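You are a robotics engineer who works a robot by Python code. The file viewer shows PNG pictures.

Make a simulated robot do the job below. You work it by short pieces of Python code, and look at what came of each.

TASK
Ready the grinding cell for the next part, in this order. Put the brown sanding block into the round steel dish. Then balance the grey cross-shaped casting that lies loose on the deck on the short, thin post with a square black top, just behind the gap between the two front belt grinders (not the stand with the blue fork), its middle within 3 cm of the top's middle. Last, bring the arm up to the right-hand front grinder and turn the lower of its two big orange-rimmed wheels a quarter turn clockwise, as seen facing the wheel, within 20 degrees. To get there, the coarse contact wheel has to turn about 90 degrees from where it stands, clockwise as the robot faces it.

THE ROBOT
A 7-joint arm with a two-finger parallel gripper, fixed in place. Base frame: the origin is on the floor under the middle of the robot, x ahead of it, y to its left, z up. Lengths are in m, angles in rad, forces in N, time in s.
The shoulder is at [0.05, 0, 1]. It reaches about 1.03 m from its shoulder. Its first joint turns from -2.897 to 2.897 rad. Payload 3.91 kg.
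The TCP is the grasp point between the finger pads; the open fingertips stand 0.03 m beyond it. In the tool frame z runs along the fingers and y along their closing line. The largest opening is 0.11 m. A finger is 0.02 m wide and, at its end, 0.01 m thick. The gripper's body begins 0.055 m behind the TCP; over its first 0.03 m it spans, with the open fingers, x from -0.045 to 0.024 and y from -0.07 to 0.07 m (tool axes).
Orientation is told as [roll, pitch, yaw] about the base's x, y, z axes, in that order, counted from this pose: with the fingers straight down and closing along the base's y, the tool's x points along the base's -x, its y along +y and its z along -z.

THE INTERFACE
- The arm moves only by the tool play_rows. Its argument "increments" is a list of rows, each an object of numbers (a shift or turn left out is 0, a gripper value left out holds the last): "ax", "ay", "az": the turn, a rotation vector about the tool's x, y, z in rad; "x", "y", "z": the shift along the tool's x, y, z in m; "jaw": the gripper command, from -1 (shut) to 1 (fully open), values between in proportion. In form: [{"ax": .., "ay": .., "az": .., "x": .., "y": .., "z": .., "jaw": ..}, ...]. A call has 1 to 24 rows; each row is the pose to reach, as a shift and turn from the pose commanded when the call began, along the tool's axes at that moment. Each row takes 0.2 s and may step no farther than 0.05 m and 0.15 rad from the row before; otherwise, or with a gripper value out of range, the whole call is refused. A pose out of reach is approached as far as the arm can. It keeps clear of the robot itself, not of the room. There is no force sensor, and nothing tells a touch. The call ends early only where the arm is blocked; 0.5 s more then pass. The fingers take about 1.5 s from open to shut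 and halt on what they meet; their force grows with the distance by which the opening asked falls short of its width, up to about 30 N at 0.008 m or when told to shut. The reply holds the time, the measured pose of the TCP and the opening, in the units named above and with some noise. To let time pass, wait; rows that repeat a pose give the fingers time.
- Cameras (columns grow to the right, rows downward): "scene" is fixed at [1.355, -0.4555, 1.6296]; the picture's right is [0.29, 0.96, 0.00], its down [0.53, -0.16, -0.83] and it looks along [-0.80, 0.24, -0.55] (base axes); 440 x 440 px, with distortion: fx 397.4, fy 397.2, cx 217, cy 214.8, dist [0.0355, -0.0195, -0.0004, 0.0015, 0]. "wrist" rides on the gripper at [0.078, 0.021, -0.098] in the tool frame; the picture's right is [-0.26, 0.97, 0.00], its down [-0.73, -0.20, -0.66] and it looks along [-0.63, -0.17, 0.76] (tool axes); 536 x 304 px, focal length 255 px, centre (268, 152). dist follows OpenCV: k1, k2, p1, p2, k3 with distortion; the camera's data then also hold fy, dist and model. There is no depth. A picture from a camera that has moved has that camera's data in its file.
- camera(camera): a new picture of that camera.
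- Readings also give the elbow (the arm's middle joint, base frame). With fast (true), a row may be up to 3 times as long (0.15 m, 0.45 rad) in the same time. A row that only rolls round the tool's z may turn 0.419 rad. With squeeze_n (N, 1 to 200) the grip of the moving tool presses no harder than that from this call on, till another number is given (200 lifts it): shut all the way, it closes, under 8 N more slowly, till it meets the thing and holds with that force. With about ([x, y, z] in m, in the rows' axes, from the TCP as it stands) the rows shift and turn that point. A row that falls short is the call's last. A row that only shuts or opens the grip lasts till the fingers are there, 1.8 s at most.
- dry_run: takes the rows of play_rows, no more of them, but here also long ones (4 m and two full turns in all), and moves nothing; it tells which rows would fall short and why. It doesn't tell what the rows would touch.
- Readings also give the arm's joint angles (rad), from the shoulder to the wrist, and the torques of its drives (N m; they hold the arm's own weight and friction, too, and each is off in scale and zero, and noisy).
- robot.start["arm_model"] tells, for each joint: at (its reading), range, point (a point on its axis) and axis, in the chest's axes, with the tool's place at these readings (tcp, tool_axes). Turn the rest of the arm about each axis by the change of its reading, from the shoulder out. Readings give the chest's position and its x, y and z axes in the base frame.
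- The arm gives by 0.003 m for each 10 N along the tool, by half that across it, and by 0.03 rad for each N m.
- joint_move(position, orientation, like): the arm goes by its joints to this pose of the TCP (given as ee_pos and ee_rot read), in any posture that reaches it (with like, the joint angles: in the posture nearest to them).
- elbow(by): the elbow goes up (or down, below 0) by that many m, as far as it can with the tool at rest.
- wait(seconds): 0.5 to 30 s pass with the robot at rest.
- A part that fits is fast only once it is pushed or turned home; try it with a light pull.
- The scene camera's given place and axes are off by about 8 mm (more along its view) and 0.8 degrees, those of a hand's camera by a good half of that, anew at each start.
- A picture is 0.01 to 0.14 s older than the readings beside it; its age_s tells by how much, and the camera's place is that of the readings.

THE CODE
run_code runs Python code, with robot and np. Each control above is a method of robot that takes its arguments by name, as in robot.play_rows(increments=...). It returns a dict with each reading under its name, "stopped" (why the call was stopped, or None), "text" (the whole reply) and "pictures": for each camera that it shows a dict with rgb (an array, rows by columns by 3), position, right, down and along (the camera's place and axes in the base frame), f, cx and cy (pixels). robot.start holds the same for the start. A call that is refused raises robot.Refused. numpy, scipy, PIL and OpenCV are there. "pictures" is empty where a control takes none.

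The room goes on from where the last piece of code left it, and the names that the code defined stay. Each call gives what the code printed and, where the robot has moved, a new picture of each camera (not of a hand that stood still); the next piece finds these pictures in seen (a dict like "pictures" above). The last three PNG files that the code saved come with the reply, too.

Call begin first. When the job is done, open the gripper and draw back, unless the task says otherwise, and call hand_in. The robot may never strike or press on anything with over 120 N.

Request:
begin()

```text
The code runs in /workdir/runs/start0.
time: 0.0
ee_pos: [0.3444, -0.133, 1.3801]
ee_rot: [-0.002, 0.002, -0.001]
width: 0.11
joint angles: [0.38, -0.195, -0.031, 1.44, -0.007, 1.899, -0.414]
joint torques: [-0.36, -4.19, 0.68, -7.81, -0.1, 0.07, -0.02]
elbow: [0.01, 0.014, 1.4204]
chest position: [0.0004, 0.0, 1.0002]
chest axes: [[1.0, -0.0002, 0.0], [0.0002, 1.0, 0.0], [0.0, 0.0, 1.0]]
at 0 s; pictures: scene, wrist
```

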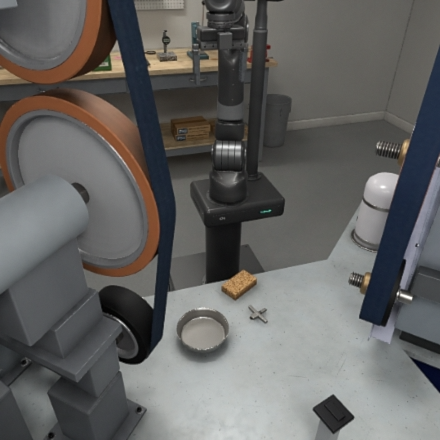

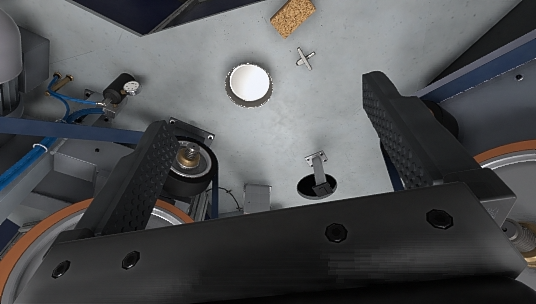

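```python
import numpy as np, cv2, json
from PIL import Image
s=robot.start
for k,v in s.items():
    if k!='pictures': print(k, v)
for c,p in s['pictures'].items():
    print(c,{k:v for k,v in p.items() if k!='rgb'})
def save(p,name,scale=2,crop=None):
    im=p['rgb'] if isinstance(p,dict) else p
    im=np.asarray(im)
    if crop: im=im[crop[1]:crop[3],crop[0]:crop[2]]
    im=cv2.resize(im,None,fx=scale,fy=scale,interpolation=cv2.INTER_CUBIC)
    Image.fromarray(im).save(name)
save(s['pictures']['scene'],'a.png',2.5)
save(s['pictures']['wrist'],'b.png',2.5)
```

```text
stopped None
text time: 0.0
ee_pos: [0.3444, -0.133, 1.3801]
ee_rot: [-0.002, 0.002, -0.001]
width: 0.11
joint angles: [0.38, -0.195, -0.031, 1.44, -0.007, 1.899, -0.414]
joint torques: [-0.36, -4.19, 0.68, -7.81, -0.1, 0.07, -0.02]
elbow: [0.01, 0.014, 1.4204]
chest position: [0.0004, 0.0, 1.0002]
chest axes: [[1.0, -0.0002, 0.0], [0.0002, 1.0, 0.0], [0.0, 0.0, 1.0]]
time 0.0
ee_pos [0.3444, -0.133, 1.3801]
ee_rot [-0.002, 0.002, -0.001]
width 0.11
joint angles [0.38, -0.195, -0.031, 1.44, -0.007, 1.899, -0.414]
joint torques [-0.36, -4.19, 0.68, -7.81, -0.1, 0.07, -0.02]
elbow [0.01, 0.014, 1.4204]
chest position [0.0004, 0.0, 1.0002]
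chest axes [[1.0, -0.0002, 0.0], [0.0002, 1.0, 0.0], [0.0, 0.0, 1.0]]
arm_model {'at': [0.37978, -0.196, -0.03194, 1.43955, -0.00646, 1.89805, -0.41312], 'range': [[-2.86234, 2.86234], [-1.46608, 2.05949], [-2.56563, 2.56563], [0.03491, 2.56563], [-2.86234, 2.86234], [-2.00713, 2.00713], [-3.00197, 3.00197]], 'point': [[0.05, 0.0, -0.1798], [0.05, 0.0, 0.0002], [0.0272, 0.0091, 0.1238], [0.0096, 0.0147, 0.4199], [0.1088, -0.0291, 0.4985], [0.3447, -0.1325, 0.5859], [0.3447, -0.1325, 0.5159]], 'axis': [[0.0, 0.0, -1.0], [0.3706, 0.9288, 0.0], [-0.1809, 0.0722, 0.9808], [0.3996, 0.9167, 0.0062], [0.8673, -0.3802, 0.3214], [0.4015, 0.9159, 0.0002], [0.0, 0.0002, -1.0]], 'slides': [False, False, False, False, False, False, False], 'tcp': [0.3447, -0.1324, 0.3809], 'tool_axes': [[-1.0, 0.0001, 0.0], [0.0001, 1.0, 0.0002], [0.0, 0.0002, -1.0]]}
scene {'position': array([ 1.355 , -0.4555,  1.6296]), 'right': array([0.2865, 0.9581, 0.    ]), 'down': array([ 0.5303, -0.1586, -0.8328]), 'along': array([-0.7979,  0.2386, -0.5535]), 'f': 397.4, 'cx': 217.0, 'cy': 214.8, 'fy': 397.2, 'dist': array([ 0.0355, -0.0195, -0.0004,  0.0015,  0.    ]), 'model': 'radial', 'age_s': 0.025}
wrist {'position': array([ 0.2655, -0.1108,  1.4773]), 'right': array([ 0.258 ,  0.9661, -0.001 ]), 'down': array([ 0.7295, -0.1942,  0.6559]), 'along': array([ 0.6334, -0.1699, -0.7549]), 'f': 255.2, 'cx': 268.0, 'cy': 152.0, 'age_s': 0.047}
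at 0 s; pictures: a.png, b.png
```

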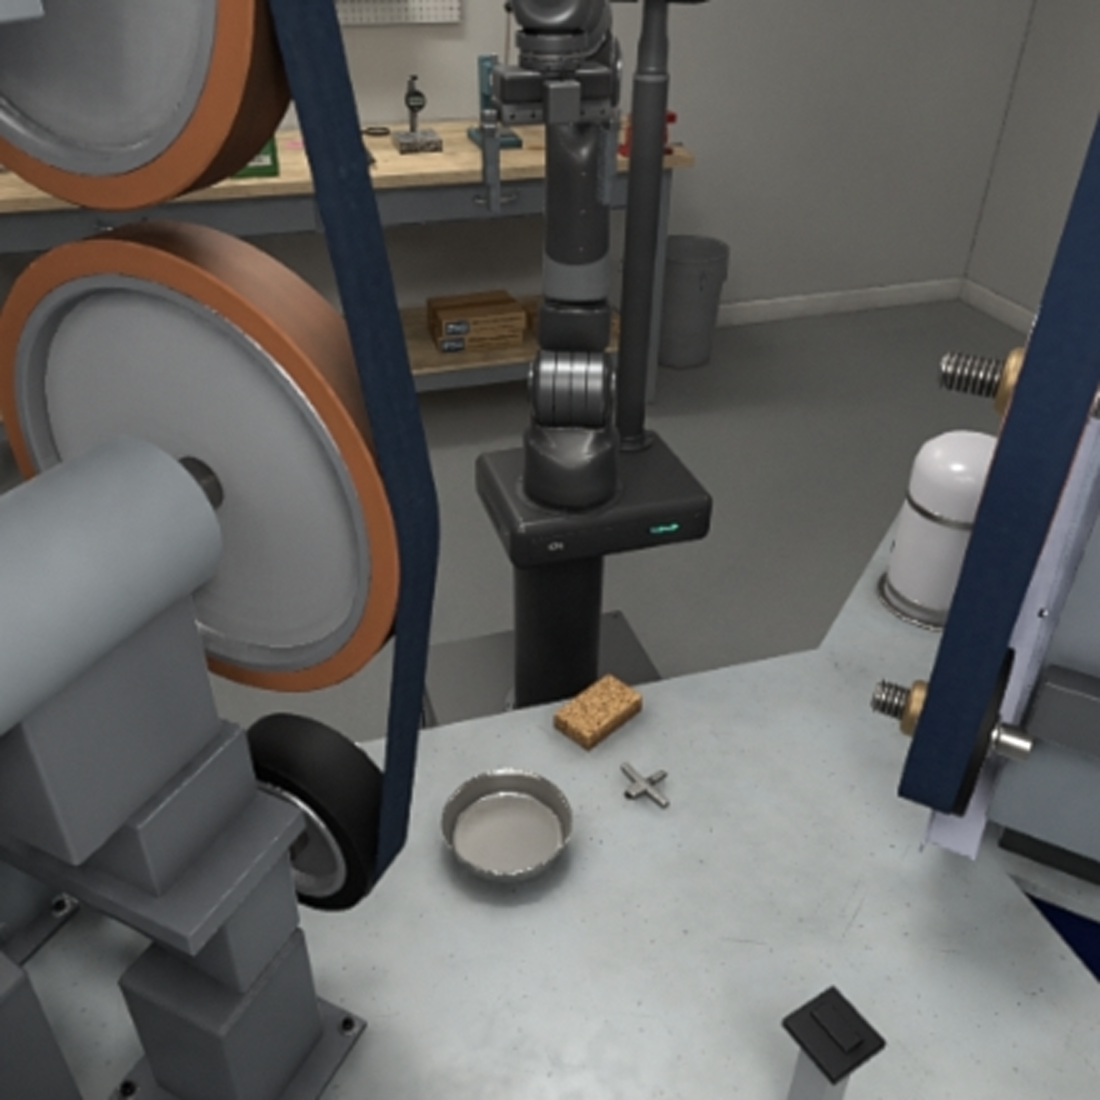

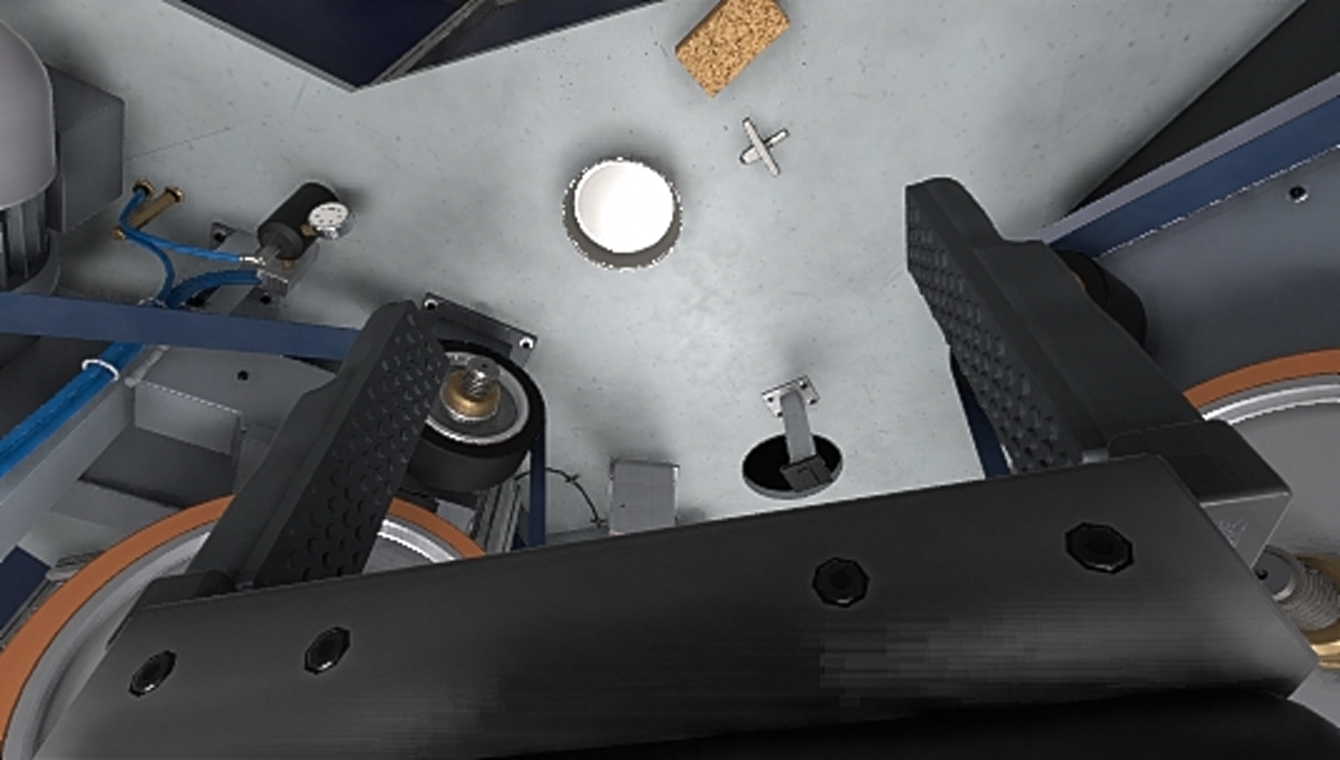

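```python
from scipy.spatial.transform import Rotation as Rot
def ray(p,u,v):
    f=p['f']; fy=p.get('fy',f)
    if 'dist' in p and p['dist'] is not None:
        K=np.array([[f,0,p['cx']],[0,fy,p['cy']],[0,0,1.]])
        x,y=cv2.undistortPoints(np.array([[[u,v]]],float),K,np.array(p['dist']))[0,0]
    else:
        x=(u-p['cx'])/f; y=(v-p['cy'])/fy
    d=x*np.array(p['right'])+y*np.array(p['down'])+np.array(p['along'])
    return np.array(p['position']),d/np.linalg.norm(d)
def proj(p,X):
    X=np.atleast_2d(X)-np.array(p['position'])
    c=np.stack([X@p['right'],X@p['down'],X@p['along']],1)
    f=p['f']; fy=p.get('fy',f)
    x=c[:,0]/c[:,2]; y=c[:,1]/c[:,2]
    if 'dist' in p and p['dist'] is not None:
        k1,k2,p1,p2,k3=p['dist']; r2=x*x+y*y; k=1+k1*r2+k2*r2**2+k3*r2**3
        x,y=x*k+2*p1*x*y+p2*(r2+2*x*x), y*k+p1*(r2+2*y*y)+2*p2*x*y
    return np.stack([x*f+p['cx'],y*fy+p['cy']],1)
def tri(obs):
    A=np.zeros((3,3));b=np.zeros(3); rs=[]
    for p,u,v in obs:
        o,d=ray(p,u,v); M=np.eye(3)-np.outer(d,d); A+=M;b+=M@o; rs.append((o,M))
    X=np.linalg.solve(A,b)
    return X,[round(float(np.linalg.norm(M@(X-o))),4) for o,M in rs]
def onz(p,u,v,z):
    o,d=ray(p,u,v); return o+d*(z-o[2])/d[2]
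def up(u,v,scale,crop=(0,0)):  # from enlarged px to native
    return ((u+.5)/scale-.5+crop[0],(v+.5)/scale-.5+crop[1])
S0=s['pictures']['scene'];W0=s['pictures']['wrist']
np.set_printoptions(precision=4,suppress=True)
for n,a,b in [('dish',(507,824),(622,213)),('block',(598,703),(733,40)),('cross',(644,785),(764,147)),('post',(833,1033),(806,472)),('blkcorner',(588,736),(712,96))]:
    print(n,tri([(S0,*up(*a,2.5)),(W0,*up(*b,2.5))]))
```

```text
dish (array([ 0.6072, -0.2712,  0.7238]), [0.004, 0.004])
block (array([ 0.4467, -0.0997,  0.7224]), [0.0085, 0.0085])
cross (array([ 0.5778, -0.0856,  0.7009]), [0.0083, 0.0083])
post (array([ 0.9964, -0.1069,  0.8659]), [0.0029, 0.0029])
blkcorner (array([ 0.4979, -0.1326,  0.7201]), [0.0071, 0.0071])
at 0 s; pictures: none, as the robot has not moved
```

```python
R0=np.diag([-1.,1,-1])
def rpy2R(r): return Rot.from_euler('xyz',r).as_matrix()@R0
def R2rpy(R): return Rot.from_matrix(R@R0.T).as_euler('xyz')
class St: pass
st=St(); st.p=np.array(s['ee_pos']); st.R=rpy2R(s['ee_rot']); st.jaw=1.0; st.last=s
def sync(r=None):
    r=r or st.last
    st.p=np.array(r['ee_pos']); st.R=rpy2R(r['ee_rot'])
def brief(r):
    print('t',r['time'],'pos',r['ee_pos'],'rot',r['ee_rot'],'w',r['width'],'stop',r['stopped']); print('  q',r['joint angles'],'tau',r['joint torques'],'elb',r['elbow'])
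def rows_for(poses,jaw=None):
    rows=[]
    for p,R in poses:
        d=st.R.T@(p-st.p); a=Rot.from_matrix(st.R.T@R).as_rotvec()
        row=dict(x=float(d[0]),y=float(d[1]),z=float(d[2]),ax=float(a[0]),ay=float(a[1]),az=float(a[2]))
        if jaw is not None: row['jaw']=float(jaw)
        rows.append(row)
    return rows
def interp(p0,Ra,p1,Rb,step=0.03,astep=0.1):
    rv=Rot.from_matrix(Ra.T@Rb).as_rotvec()
    n=int(max(1,np.ceil(np.linalg.norm(p1-p0)/step),np.ceil(np.linalg.norm(rv)/astep)))
    return [(p0+(p1-p0)*i/n,Ra@Rot.from_rotvec(rv*i/n).as_matrix()) for i in range(1,n+1)]
def play(poses,jaw=None,verbose=True,**kw):
    for i in range(0,len(poses),24):
        ch=poses[i:i+24]
        r=robot.play_rows(increments=rows_for(ch,jaw),**kw); st.last=r
        if r['stopped']:
            print('STOPPED',r['text']); sync(r); return r
        st.p,st.R=ch[-1][0].copy(),ch[-1][1].copy()
    if jaw is not None: st.jaw=jaw
    if verbose: brief(r)
    return r
def toR(R):
    if R is None: return st.R
    R=np.array(R,float)
    return rpy2R(R) if R.shape==(3,) else R
def move(p=None,R=None,step=0.03,astep=0.1,jaw=None,**kw):
    p=st.p if p is None else np.array(p,float)
    return play(interp(st.p,st.R,p,toR(R),step,astep),jaw,**kw)
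def dry(p=None,R=None):
    p=st.p if p is None else np.array(p,float)
    r=robot.dry_run(increments=rows_for([(p,toR(R))])); print(r['text']); return r
def grip(j,n=1,**kw):
    return play([(st.p,st.R)]*n,j,**kw)
def cam(c='wrist'):
    return robot.camera(camera=c)['pictures'][c]
def savew(p,name,scale=2.5):
    im=np.asarray(p['rgb']); im=cv2.resize(im,None,fx=scale,fy=scale,interpolation=cv2.INTER_CUBIC); Image.fromarray(im).save(name)
dry([0.33,-0.133,1.38],[0,-0.6,0])
r=move([0.33,-0.133,1.38],[0,-0.6,0]); W1=cam(); savew(W1,'a.png')
r=move([0.33,-0.133,1.38],[0,-0.9,-0.45]); W2=cam(); savew(W2,'b.png')
```

```text
every row is in reach
t 1.8 pos [0.3293, -0.1318, 1.381] rot [0.002, -0.606, 0.001] w 0.11 stop None
  q [0.363, -0.49, -0.15, 1.742, 0.222, 1.356, -0.506] tau [-0.14, 1.5, 1.84, -8.1, 0.34, -0.8, 0.02] elb [-0.1033, 0.0509, 1.3898]
t 3.4 pos [0.33, -0.1324, 1.3801] rot [0.011, -0.898, -0.457] w 0.11 stop None
  q [0.429, -0.653, -0.003, 1.941, -0.014, 0.955, 0.021] tau [-0.25, 2.78, -0.05, -8.73, 0.07, -1.21, -0.03] elb [-0.1525, 0.0949, 1.3565]
at 3 s; pictures: scene, wrist, a.png, b.png
```

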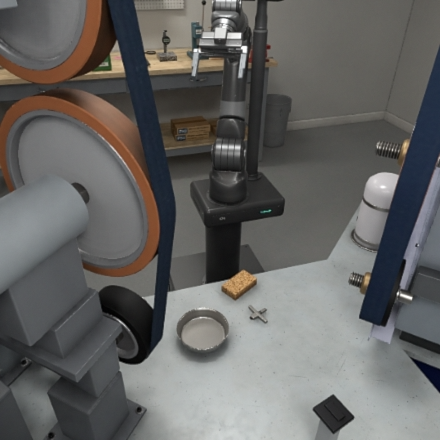

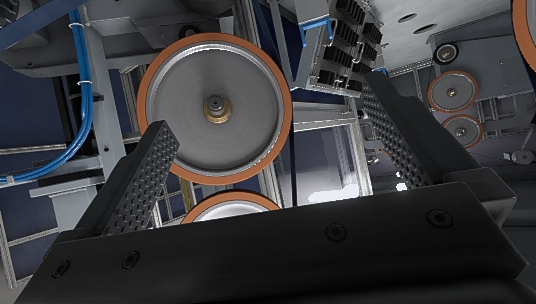

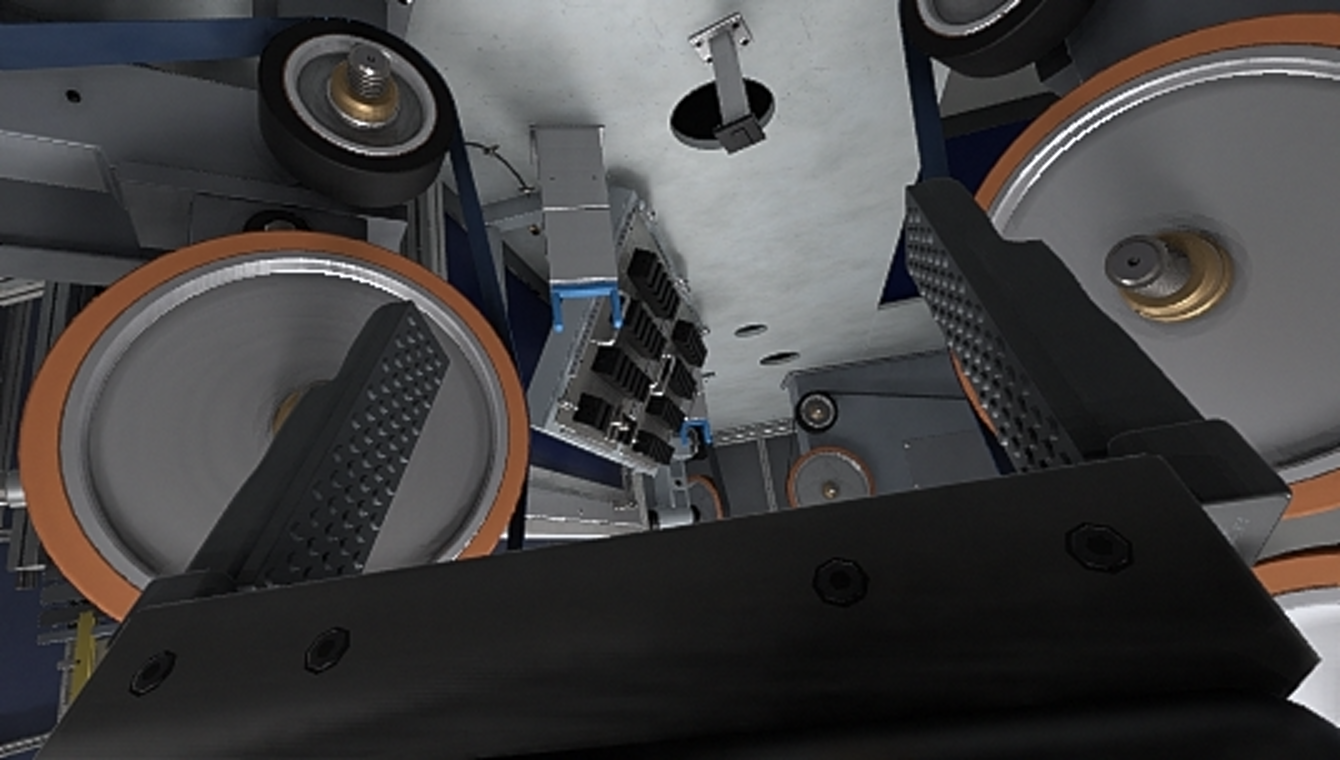

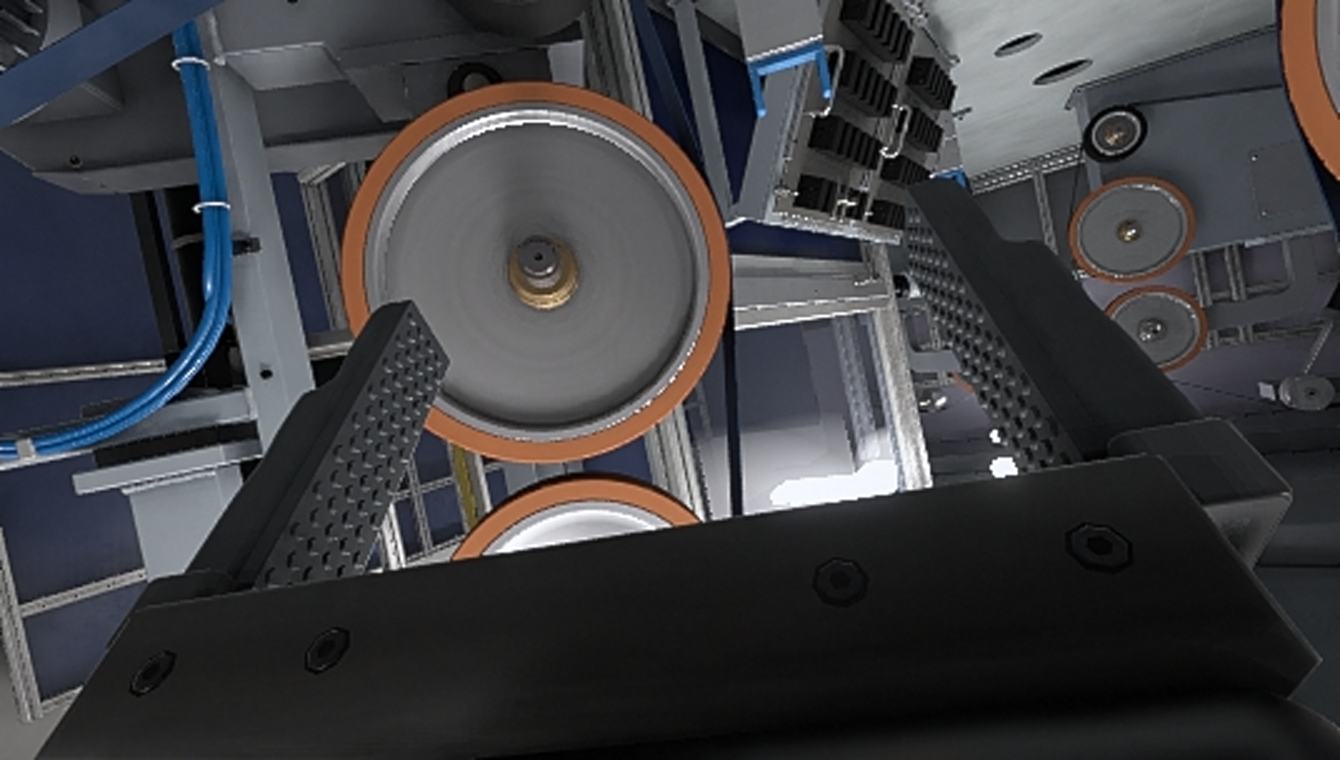

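```python
r=move([0.40,-0.02,1.20],[0,-0.9,-0.45]); W3=cam(); savew(W3,'a.png')
r=move([0.40,-0.15,1.15],[0,-0.75,0.35]); W4=cam(); savew(W4,'b.png')
```

```text
t 5.6 pos [0.4022, -0.0168, 1.1986] rot [0.009, -0.898, -0.456] w 0.11 stop None
  q [0.288, -0.592, 0.312, 2.347, -0.387, 0.579, 0.74] tau [-0.74, 1.73, -2.18, -9.39, -0.28, -0.78, 0.01] elb [-0.1424, 0.0693, 1.3681]
t 7.9 pos [0.4023, -0.1478, 1.1493] rot [-0.001, -0.754, 0.356] w 0.11 stop None
  q [-0.698, -0.73, -0.901, 2.264, -0.227, 0.71, -0.489] tau [-0.16, 6.1, 8.9, -8.03, 0.2, -0.82, 0.05] elb [-0.1299, -0.1893, 1.3304]
at 8 s; pictures: scene, wrist, a.png, b.png
```

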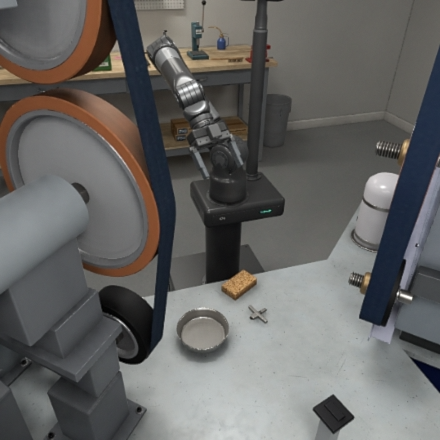

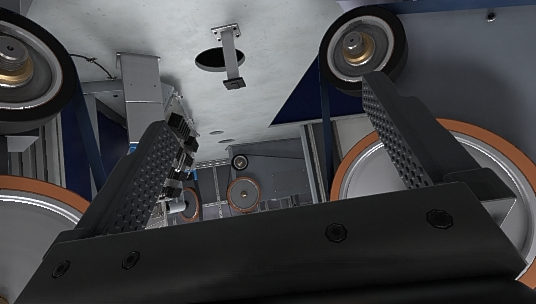

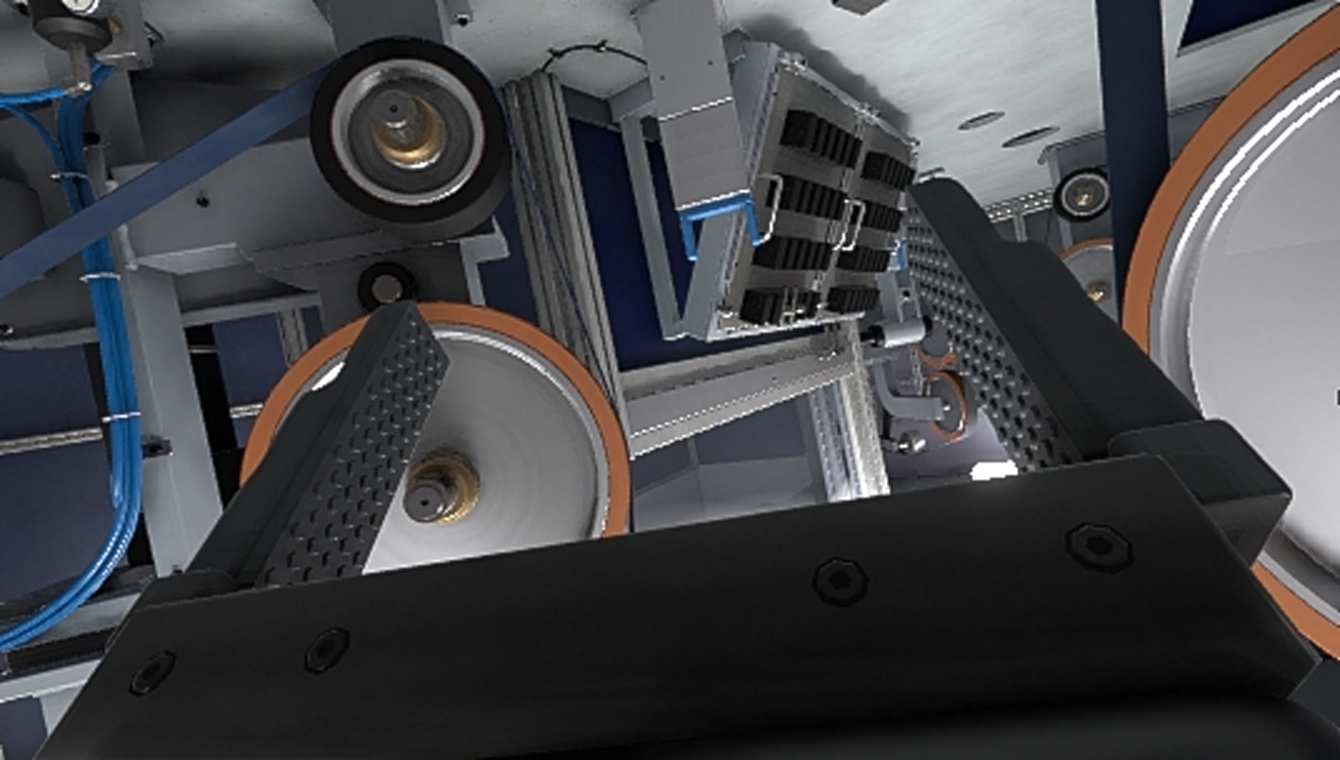

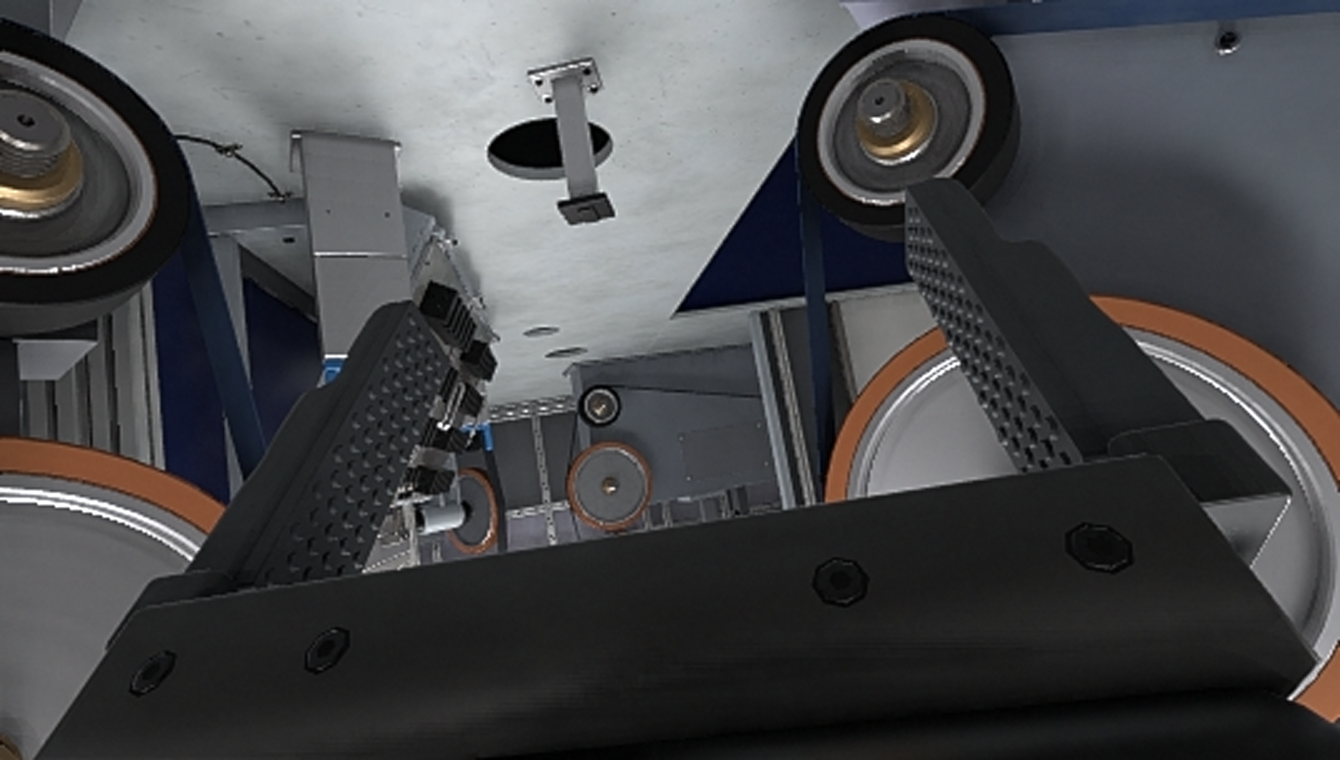

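```python
U=lambda u,v:up(u,v,2.5)
print('R big axle tip',tri([(W2,*U(538,257)),(W3,*U(424,502))]))
print('R big brass base',tri([(W2,*U(543,274)),(W3,*U(444,487))]))
print('R small axle tip',tri([(W1,*U(371,59)),(W3,*U(394,108)),(W4,*U(26,120)),(W0,*U(484,368))]))
print('L small axle tip',tri([(W4,*U(879,100)),(S0,*U(877,695))]))
print('L big axle tip',tri([(W1,*U(1133,262)),(W0,*U(1262,574)),(S0,*U(942,370))]))
print('post top',tri([(W1,*U(740,135)),(W4,*U(586,208)),(W0,*U(806,472))]))
print('post base',tri([(W1,*U(720,38)),(W4,*U(565,80)),(W0,*U(790,397))]))
# orange rim fits
def orange(p):
    h=cv2.cvtColor(np.asarray(p['rgb']),cv2.COLOR_RGB2HSV)
    return ((h[...,0]>4)&(h[...,0]<16)&(h[...,1]>110)&(h[...,2]>70))
Image.fromarray((np.vstack([orange(W1),orange(W2),orange(W3)])*255).astype('uint8')).save('a.png')
```

```text
R big axle tip (array([ 0.6081, -0.4401,  1.2696]), [0.0011, 0.0011])
R big brass base (array([ 0.6672, -0.4968,  1.2699]), [0.0009, 0.0009])
R small axle tip (array([ 0.6547, -0.4293,  0.9251]), [0.0034, 0.0008, 0.001, 0.0037])
L small axle tip (array([0.7073, 0.1075, 0.9182]), [0.0069, 0.0069])
L big axle tip (array([0.6639, 0.1296, 1.2688]), [0.0058, 0.0059, 0.0116])
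post top (array([ 1.0051, -0.1003,  0.8611]), [0.0029, 0.0019, 0.0039])
post base (array([ 1.0053, -0.1001,  0.6954]), [0.0025, 0.0023, 0.0048])
at 8 s; pictures: a.png
```

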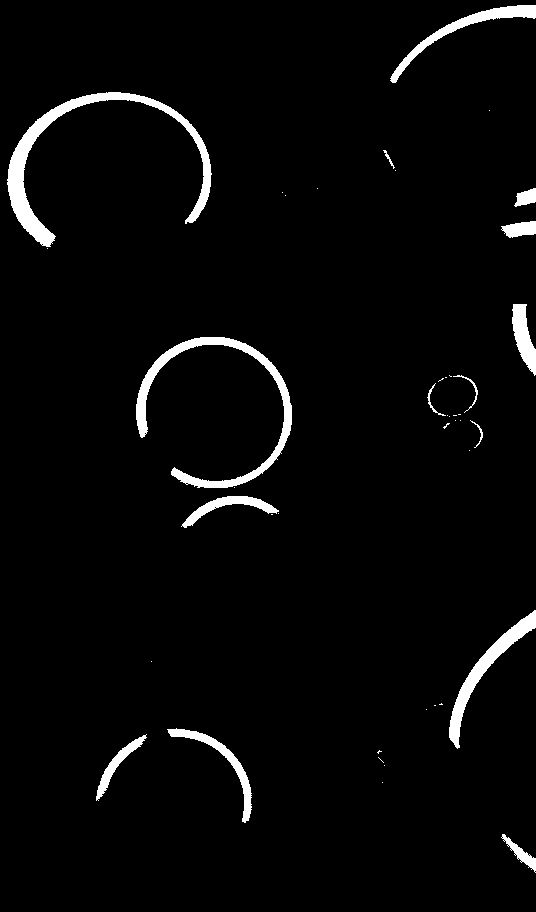

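```python
r=move([0.42,-0.15,1.0],[0,0,0])
r=move([0.45,-0.17,0.92],[0,0.35,0]); W5=cam(); savew(W5,'a.png')
r=move([0.42,-0.06,0.88],[0,0.3,0]); W6=cam(); savew(W6,'b.png')
```

```text
t 10.1 pos [0.4195, -0.1486, 1.0013] rot [0.001, 0.003, 0.001] w 0.11 stop None
  q [-0.845, 0.148, -1.302, 2.182, 0.178, 0.93, -0.564] tau [0.32, -3.97, -2.1, -7.47, 0.01, -0.02, -0.05] elb [0.1282, 0.0311, 1.412]
t 11.4 pos [0.4508, -0.1669, 0.92] rot [0.004, 0.35, 0.002] w 0.11 stop None
  q [-0.457, 0.616, -1.021, 1.988, 0.368, 1.157, -0.763] tau [0.06, -12.71, -8.31, -5.78, -0.25, 0.43, -0.01] elb [0.2969, 0.0833, 1.3325]
t 12.8 pos [0.4196, -0.056, 0.879] rot [0.002, 0.298, 0.0] w 0.11 stop None
  q [-0.712, 0.545, -1.0, 2.208, 0.45, 0.983, -0.604] tau [0.19, -11.17, -6.24, -5.47, -0.11, 0.54, -0.04] elb [0.2489, 0.1299, 1.3482]
at 13 s; pictures: scene, wrist, a.png, b.png
```

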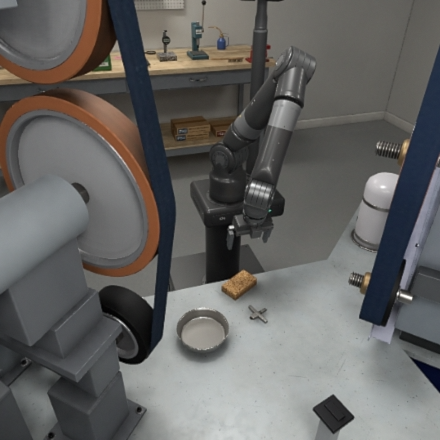

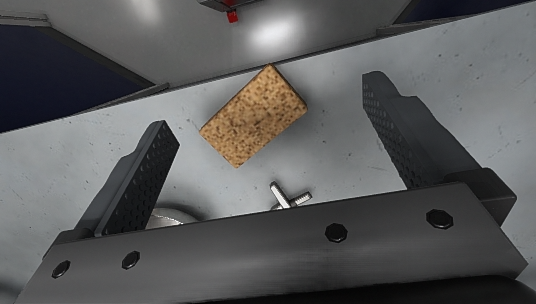

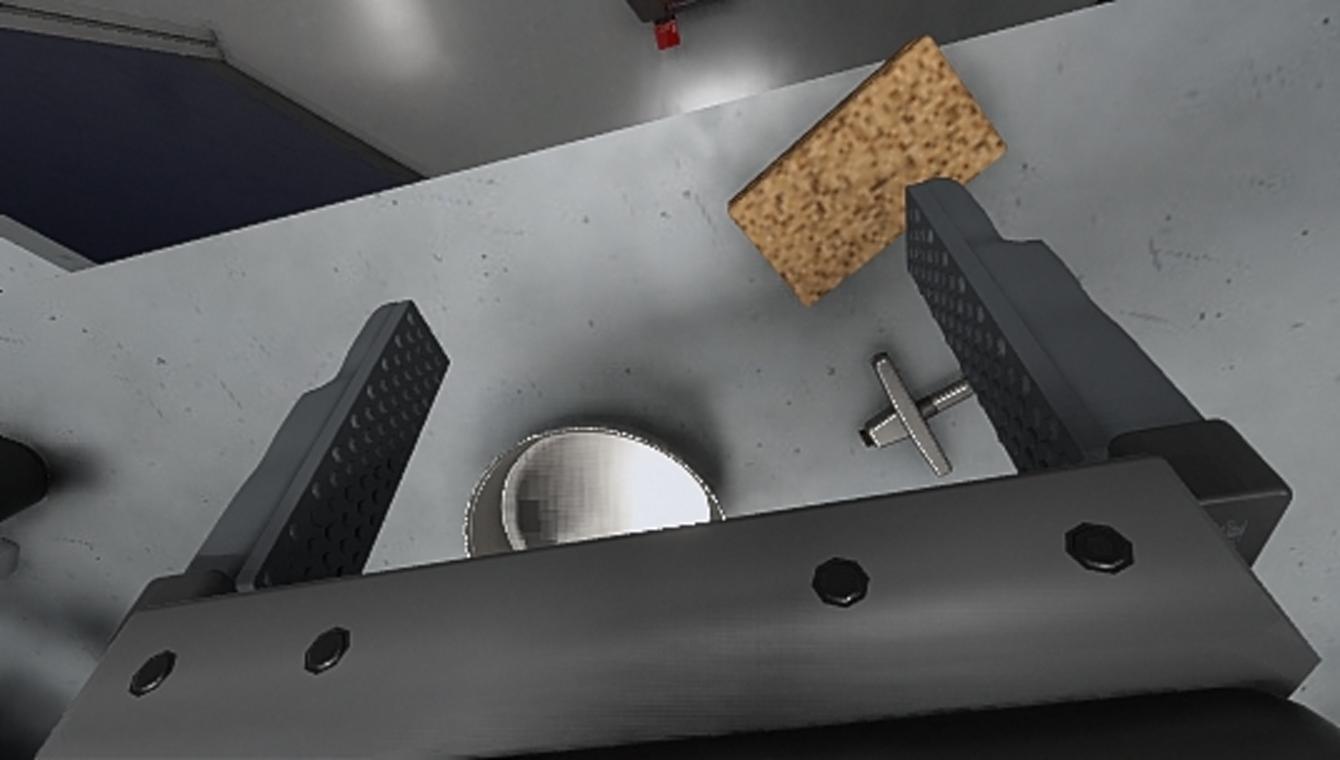

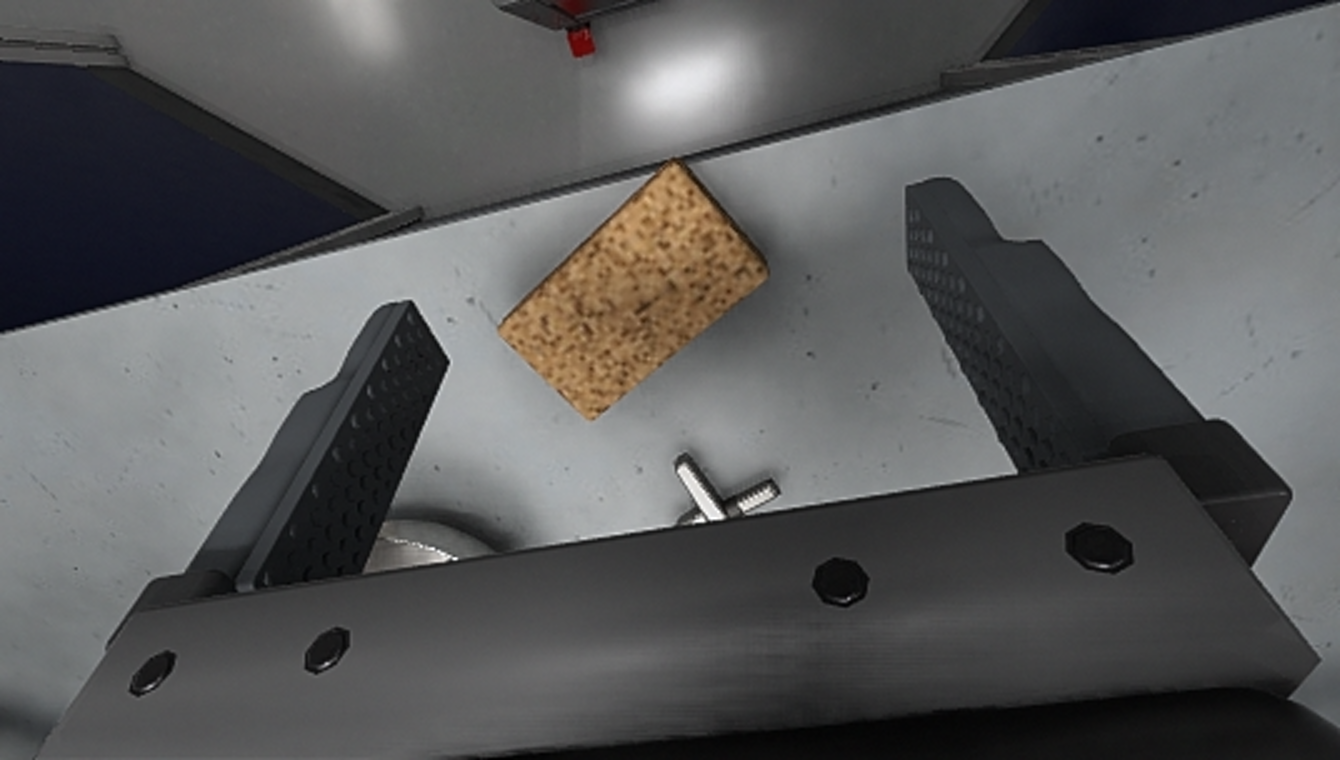

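```python
C=[]
for a,b in [((728,209),(498,331)),((808,306),(590,421)),((1007,150),(770,272)),((930,35),(677,160))]:
    X,e=tri([(W5,*U(*a)),(W6,*U(*b))]); C.append(X); print(X,e)
C=np.array(C); print(C.mean(0),[np.linalg.norm(C[i]-C[(i+1)%4]) for i in range(4)])
r=move([0.55,-0.07,0.80],[0,0.2,0]); W7=cam(); savew(W7,'a.png')
r=move([0.55,-0.24,0.87],[0,0.15,0]); W8=cam(); savew(W8,'b.png')
```

```text
[ 0.4444 -0.153   0.7287] [0.0005, 0.0005]
[ 0.4977 -0.1251  0.7293] [0.0012, 0.0012]
[ 0.4474 -0.0288  0.7257] [0.0016, 0.0016]
[ 0.3939 -0.0563  0.7267] [0.0015, 0.0015]
[ 0.4459 -0.0908  0.7276] [np.float64(0.060154773055209984), np.float64(0.10866131682654577), np.float64(0.06022302698896443), np.float64(0.10906488060547032)]
t 14.6 pos [0.5532, -0.0694, 0.8003] rot [0.0, 0.199, 0.001] w 0.11 stop None
  q [-0.476, 0.836, -0.799, 1.88, 0.66, 0.951, -0.672] tau [-0.64, -16.69, -8.86, -4.37, -0.07, 0.29, -0.03] elb [0.3551, 0.1259, 1.2632]
t 16.4 pos [0.5509, -0.239, 0.8695] rot [0.008, 0.152, 0.002] w 0.11 stop None
  q [-0.195, 0.796, -0.88, 1.744, 0.595, 1.059, -0.909] tau [0.33, -16.74, -9.28, -5.41, -0.25, 0.16, -0.03] elb [0.3659, 0.0327, 1.2759]
at 16 s; pictures: scene, wrist, a.png, b.png
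```

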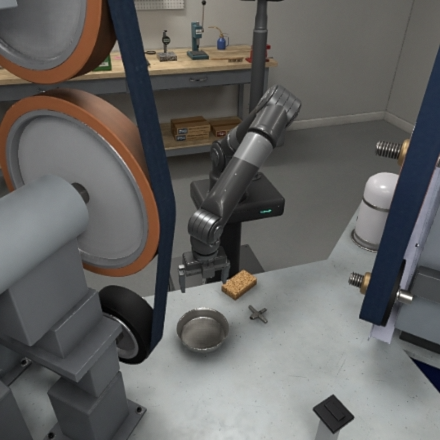

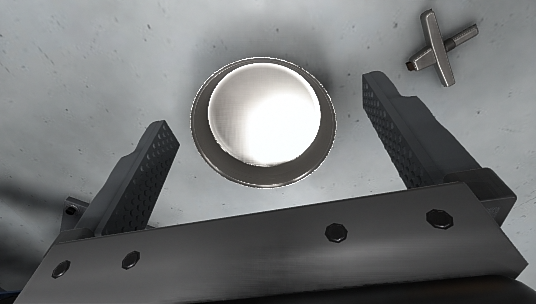

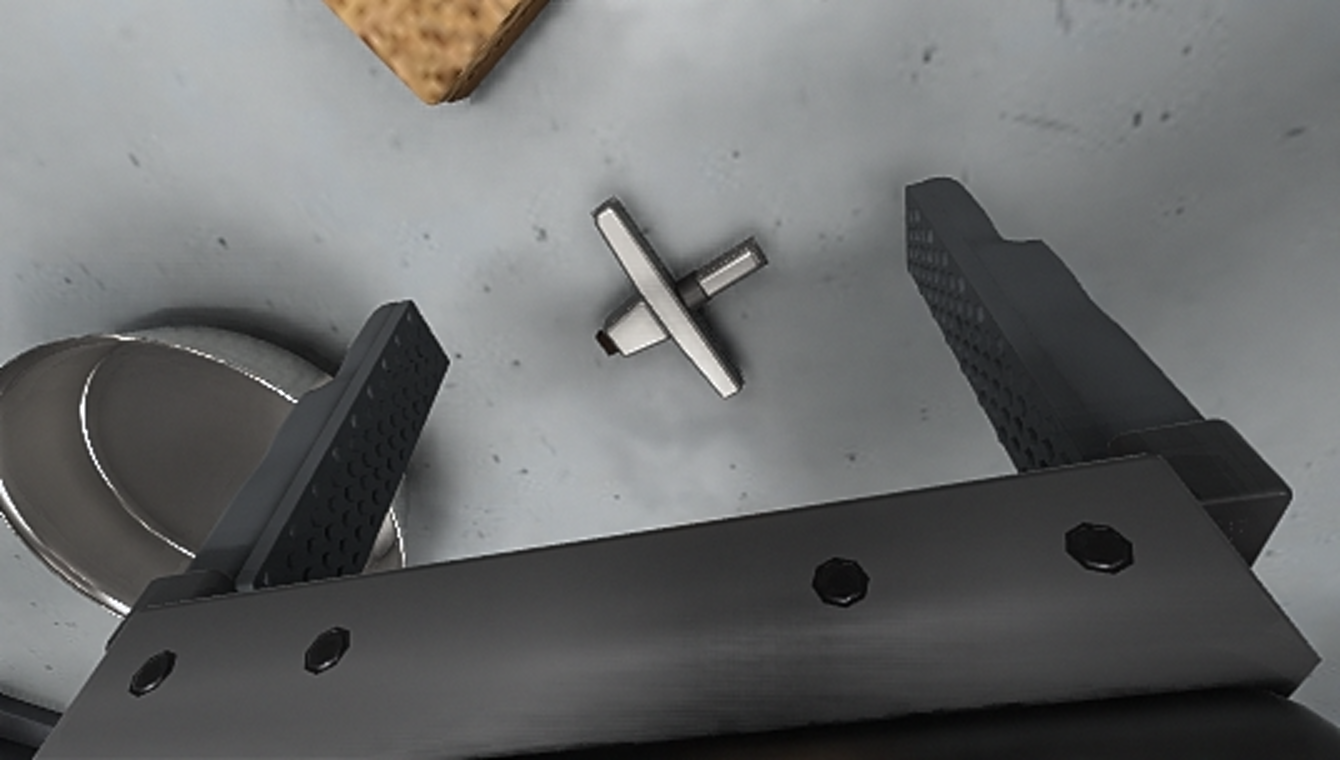

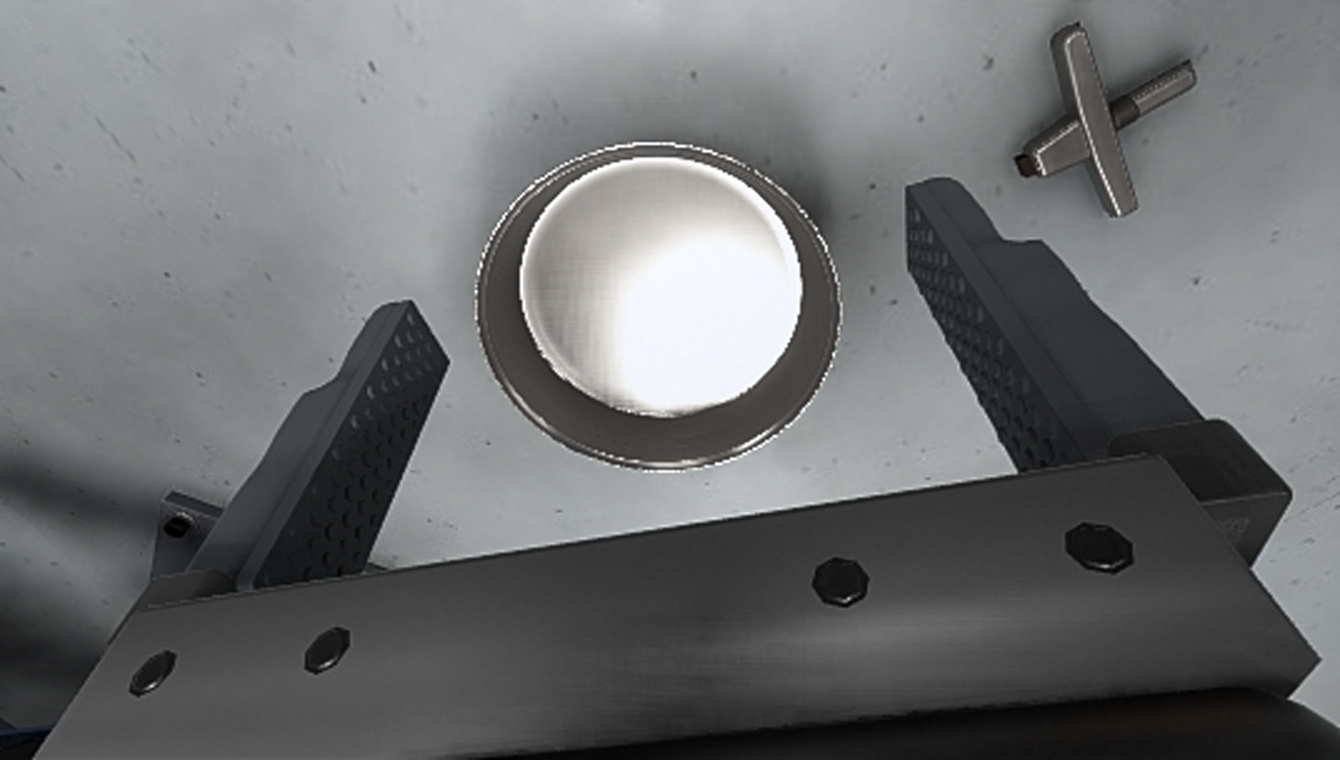

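```python
from scipy.optimize import least_squares
def fitcirc(obs,x0):
    def res(x):
        out=[]
        for p,u,v in obs:
            X=onz(p,*U(u,v),x[2]); out.append(np.hypot(*(X[:2]-x[:2]))-x[3])
        return out
    o=least_squares(res,x0); return o.x,np.abs(o.fun).max()
rim=[(W8,*a) for a in [(476,310),(660,143),(842,305),(660,471),(530,187),(780,185),(535,425),(790,420)]]+[(W7,*a) for a in [(120,335),(0,372),(0,500),(125,617),(250,370),(405,560)]]+[(W5,*a) for a in [(465,530),(590,427),(722,515),(510,445),(680,462)]]
print('rim',fitcirc(rim,[0.6,-0.27,0.74,0.07]))
fl=[(W8,*a) for a in [(521,285),(660,157),(802,285),(660,415)]]+[(W7,*a) for a in [(83,410),(100,360),(120,505),(190,556)]]+[(W5,*a) for a in [(503,510),(525,448)]]
print('floor',fitcirc(fl,[0.6,-0.27,0.70,0.06]))
print('speck',tri([(W7,*U(541,234)),(W8,*U(989,63)),(W5,*U(830,371))]))
print('speck',tri([(W7,*U(927,55)),(W6,*U(874,386))]))
print('speck',tri([(W7,*U(222,242)),(W8,*U(693,75))]))
for n,a,b,c in [('e1',(605,207),(1068,30),(880,358)),('e2',(731,394),(1123,212),(943,471)),('e3',(757,251),(1191,73),None),('e4',(612,340),(1034,163),(873,436))]:
    ob=[(W7,*U(*a)),(W8,*U(*b))]+([(W5,*U(*c))] if c else [])
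    print(n,tri(ob))
save(W7,'a.png',8,(220,60,330,175)); save(W8,'b.png',8,(390,0,500,100))
```

```text
rim (array([ 0.6061, -0.2626,  0.7436,  0.0748]), np.float64(0.0016400570584963886))
floor (array([ 0.6048, -0.2616,  0.7177,  0.0627]), np.float64(0.0013420259918697497))
speck (array([ 0.5444, -0.117 ,  0.7046]), [0.0011, 0.001, 0.0005])
speck (array([0.5213, 0.0101, 0.6998]), [0.0001, 0.0001])
speck (array([ 0.5206, -0.2263,  0.7037]), [0.0009, 0.0009])
e1 (array([ 0.5394, -0.0918,  0.7114]), [0.001, 0.0005, 0.0006])
e2 (array([ 0.6133, -0.0671,  0.7131]), [0.0006, 0.0008, 0.0003])
e3 (array([ 0.5644, -0.0483,  0.7119]), [0.0012, 0.0012])
e4 (array([ 0.5836, -0.1023,  0.7133]), [0.0013, 0.0012, 0.001])
at 16 s; pictures: a.png, b.png
```

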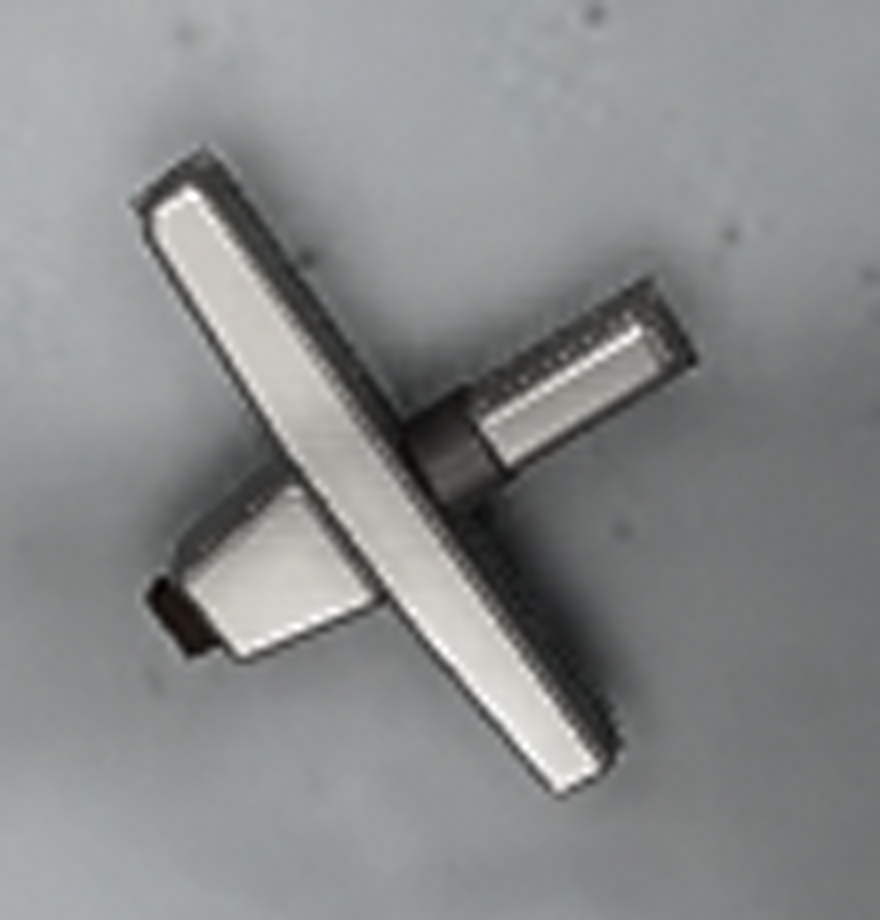

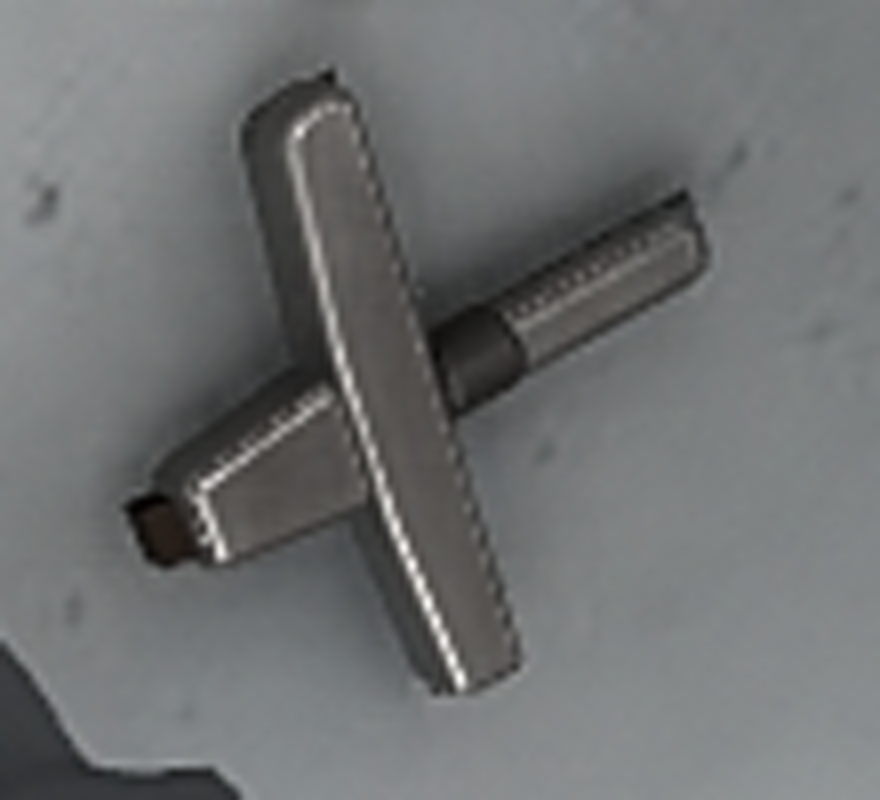

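```python
CAL=[]
def shot():
    r=robot.camera(camera='wrist'); p=r['pictures']['wrist']; p=dict(p); p['ee_pos']=r.get('ee_pos'); p['ee_rot']=r.get('ee_rot'); return p
Bc=np.array([0.4459,-0.0908,0.7276])
move([0.47,-0.10,0.86],[0,0,0],verbose=False)
for yaw,h,tilt in [(0.9,0.80,0.15),(0.4,0.84,0.3),(0,0.79,0.0),(-0.5,0.83,0.3),(-1.6,0.80,0.2),(-1.089,0.80,0.0)]:
    d=np.array([np.cos(yaw),np.sin(yaw),0])
    p=np.array([Bc[0],Bc[1],h])-d*(0.05 if tilt<0.1 else 0.025)
    r=move(p,[0,tilt,yaw],verbose=False); robot.wait(seconds=0.5); CAL.append(shot())
    print(CAL[-1]['ee_pos'],CAL[-1]['ee_rot'],r['joint angles'])
Image.fromarray(np.vstack([np.hstack([CAL[i]['rgb'],CAL[i+1]['rgb']]) for i in (0,2,4)])).save('a.png')
```

```text
None None [-0.37, 0.56, -0.661, 2.293, 0.438, 0.494, -1.522]
None None [-0.604, 0.627, -0.922, 2.213, 0.419, 0.812, -1.007]
None None [-0.393, 0.534, -0.712, 2.435, 0.909, 0.44, -1.11]
None None [-0.559, 0.691, -0.963, 2.201, 0.723, 0.993, -0.422]
None None [-0.613, 0.768, -1.03, 2.295, 1.197, 0.922, 0.302]
None None [-0.784, 0.7, -1.042, 2.389, 1.101, 0.675, -0.042]
at 33 s; pictures: scene, wrist, a.png
```

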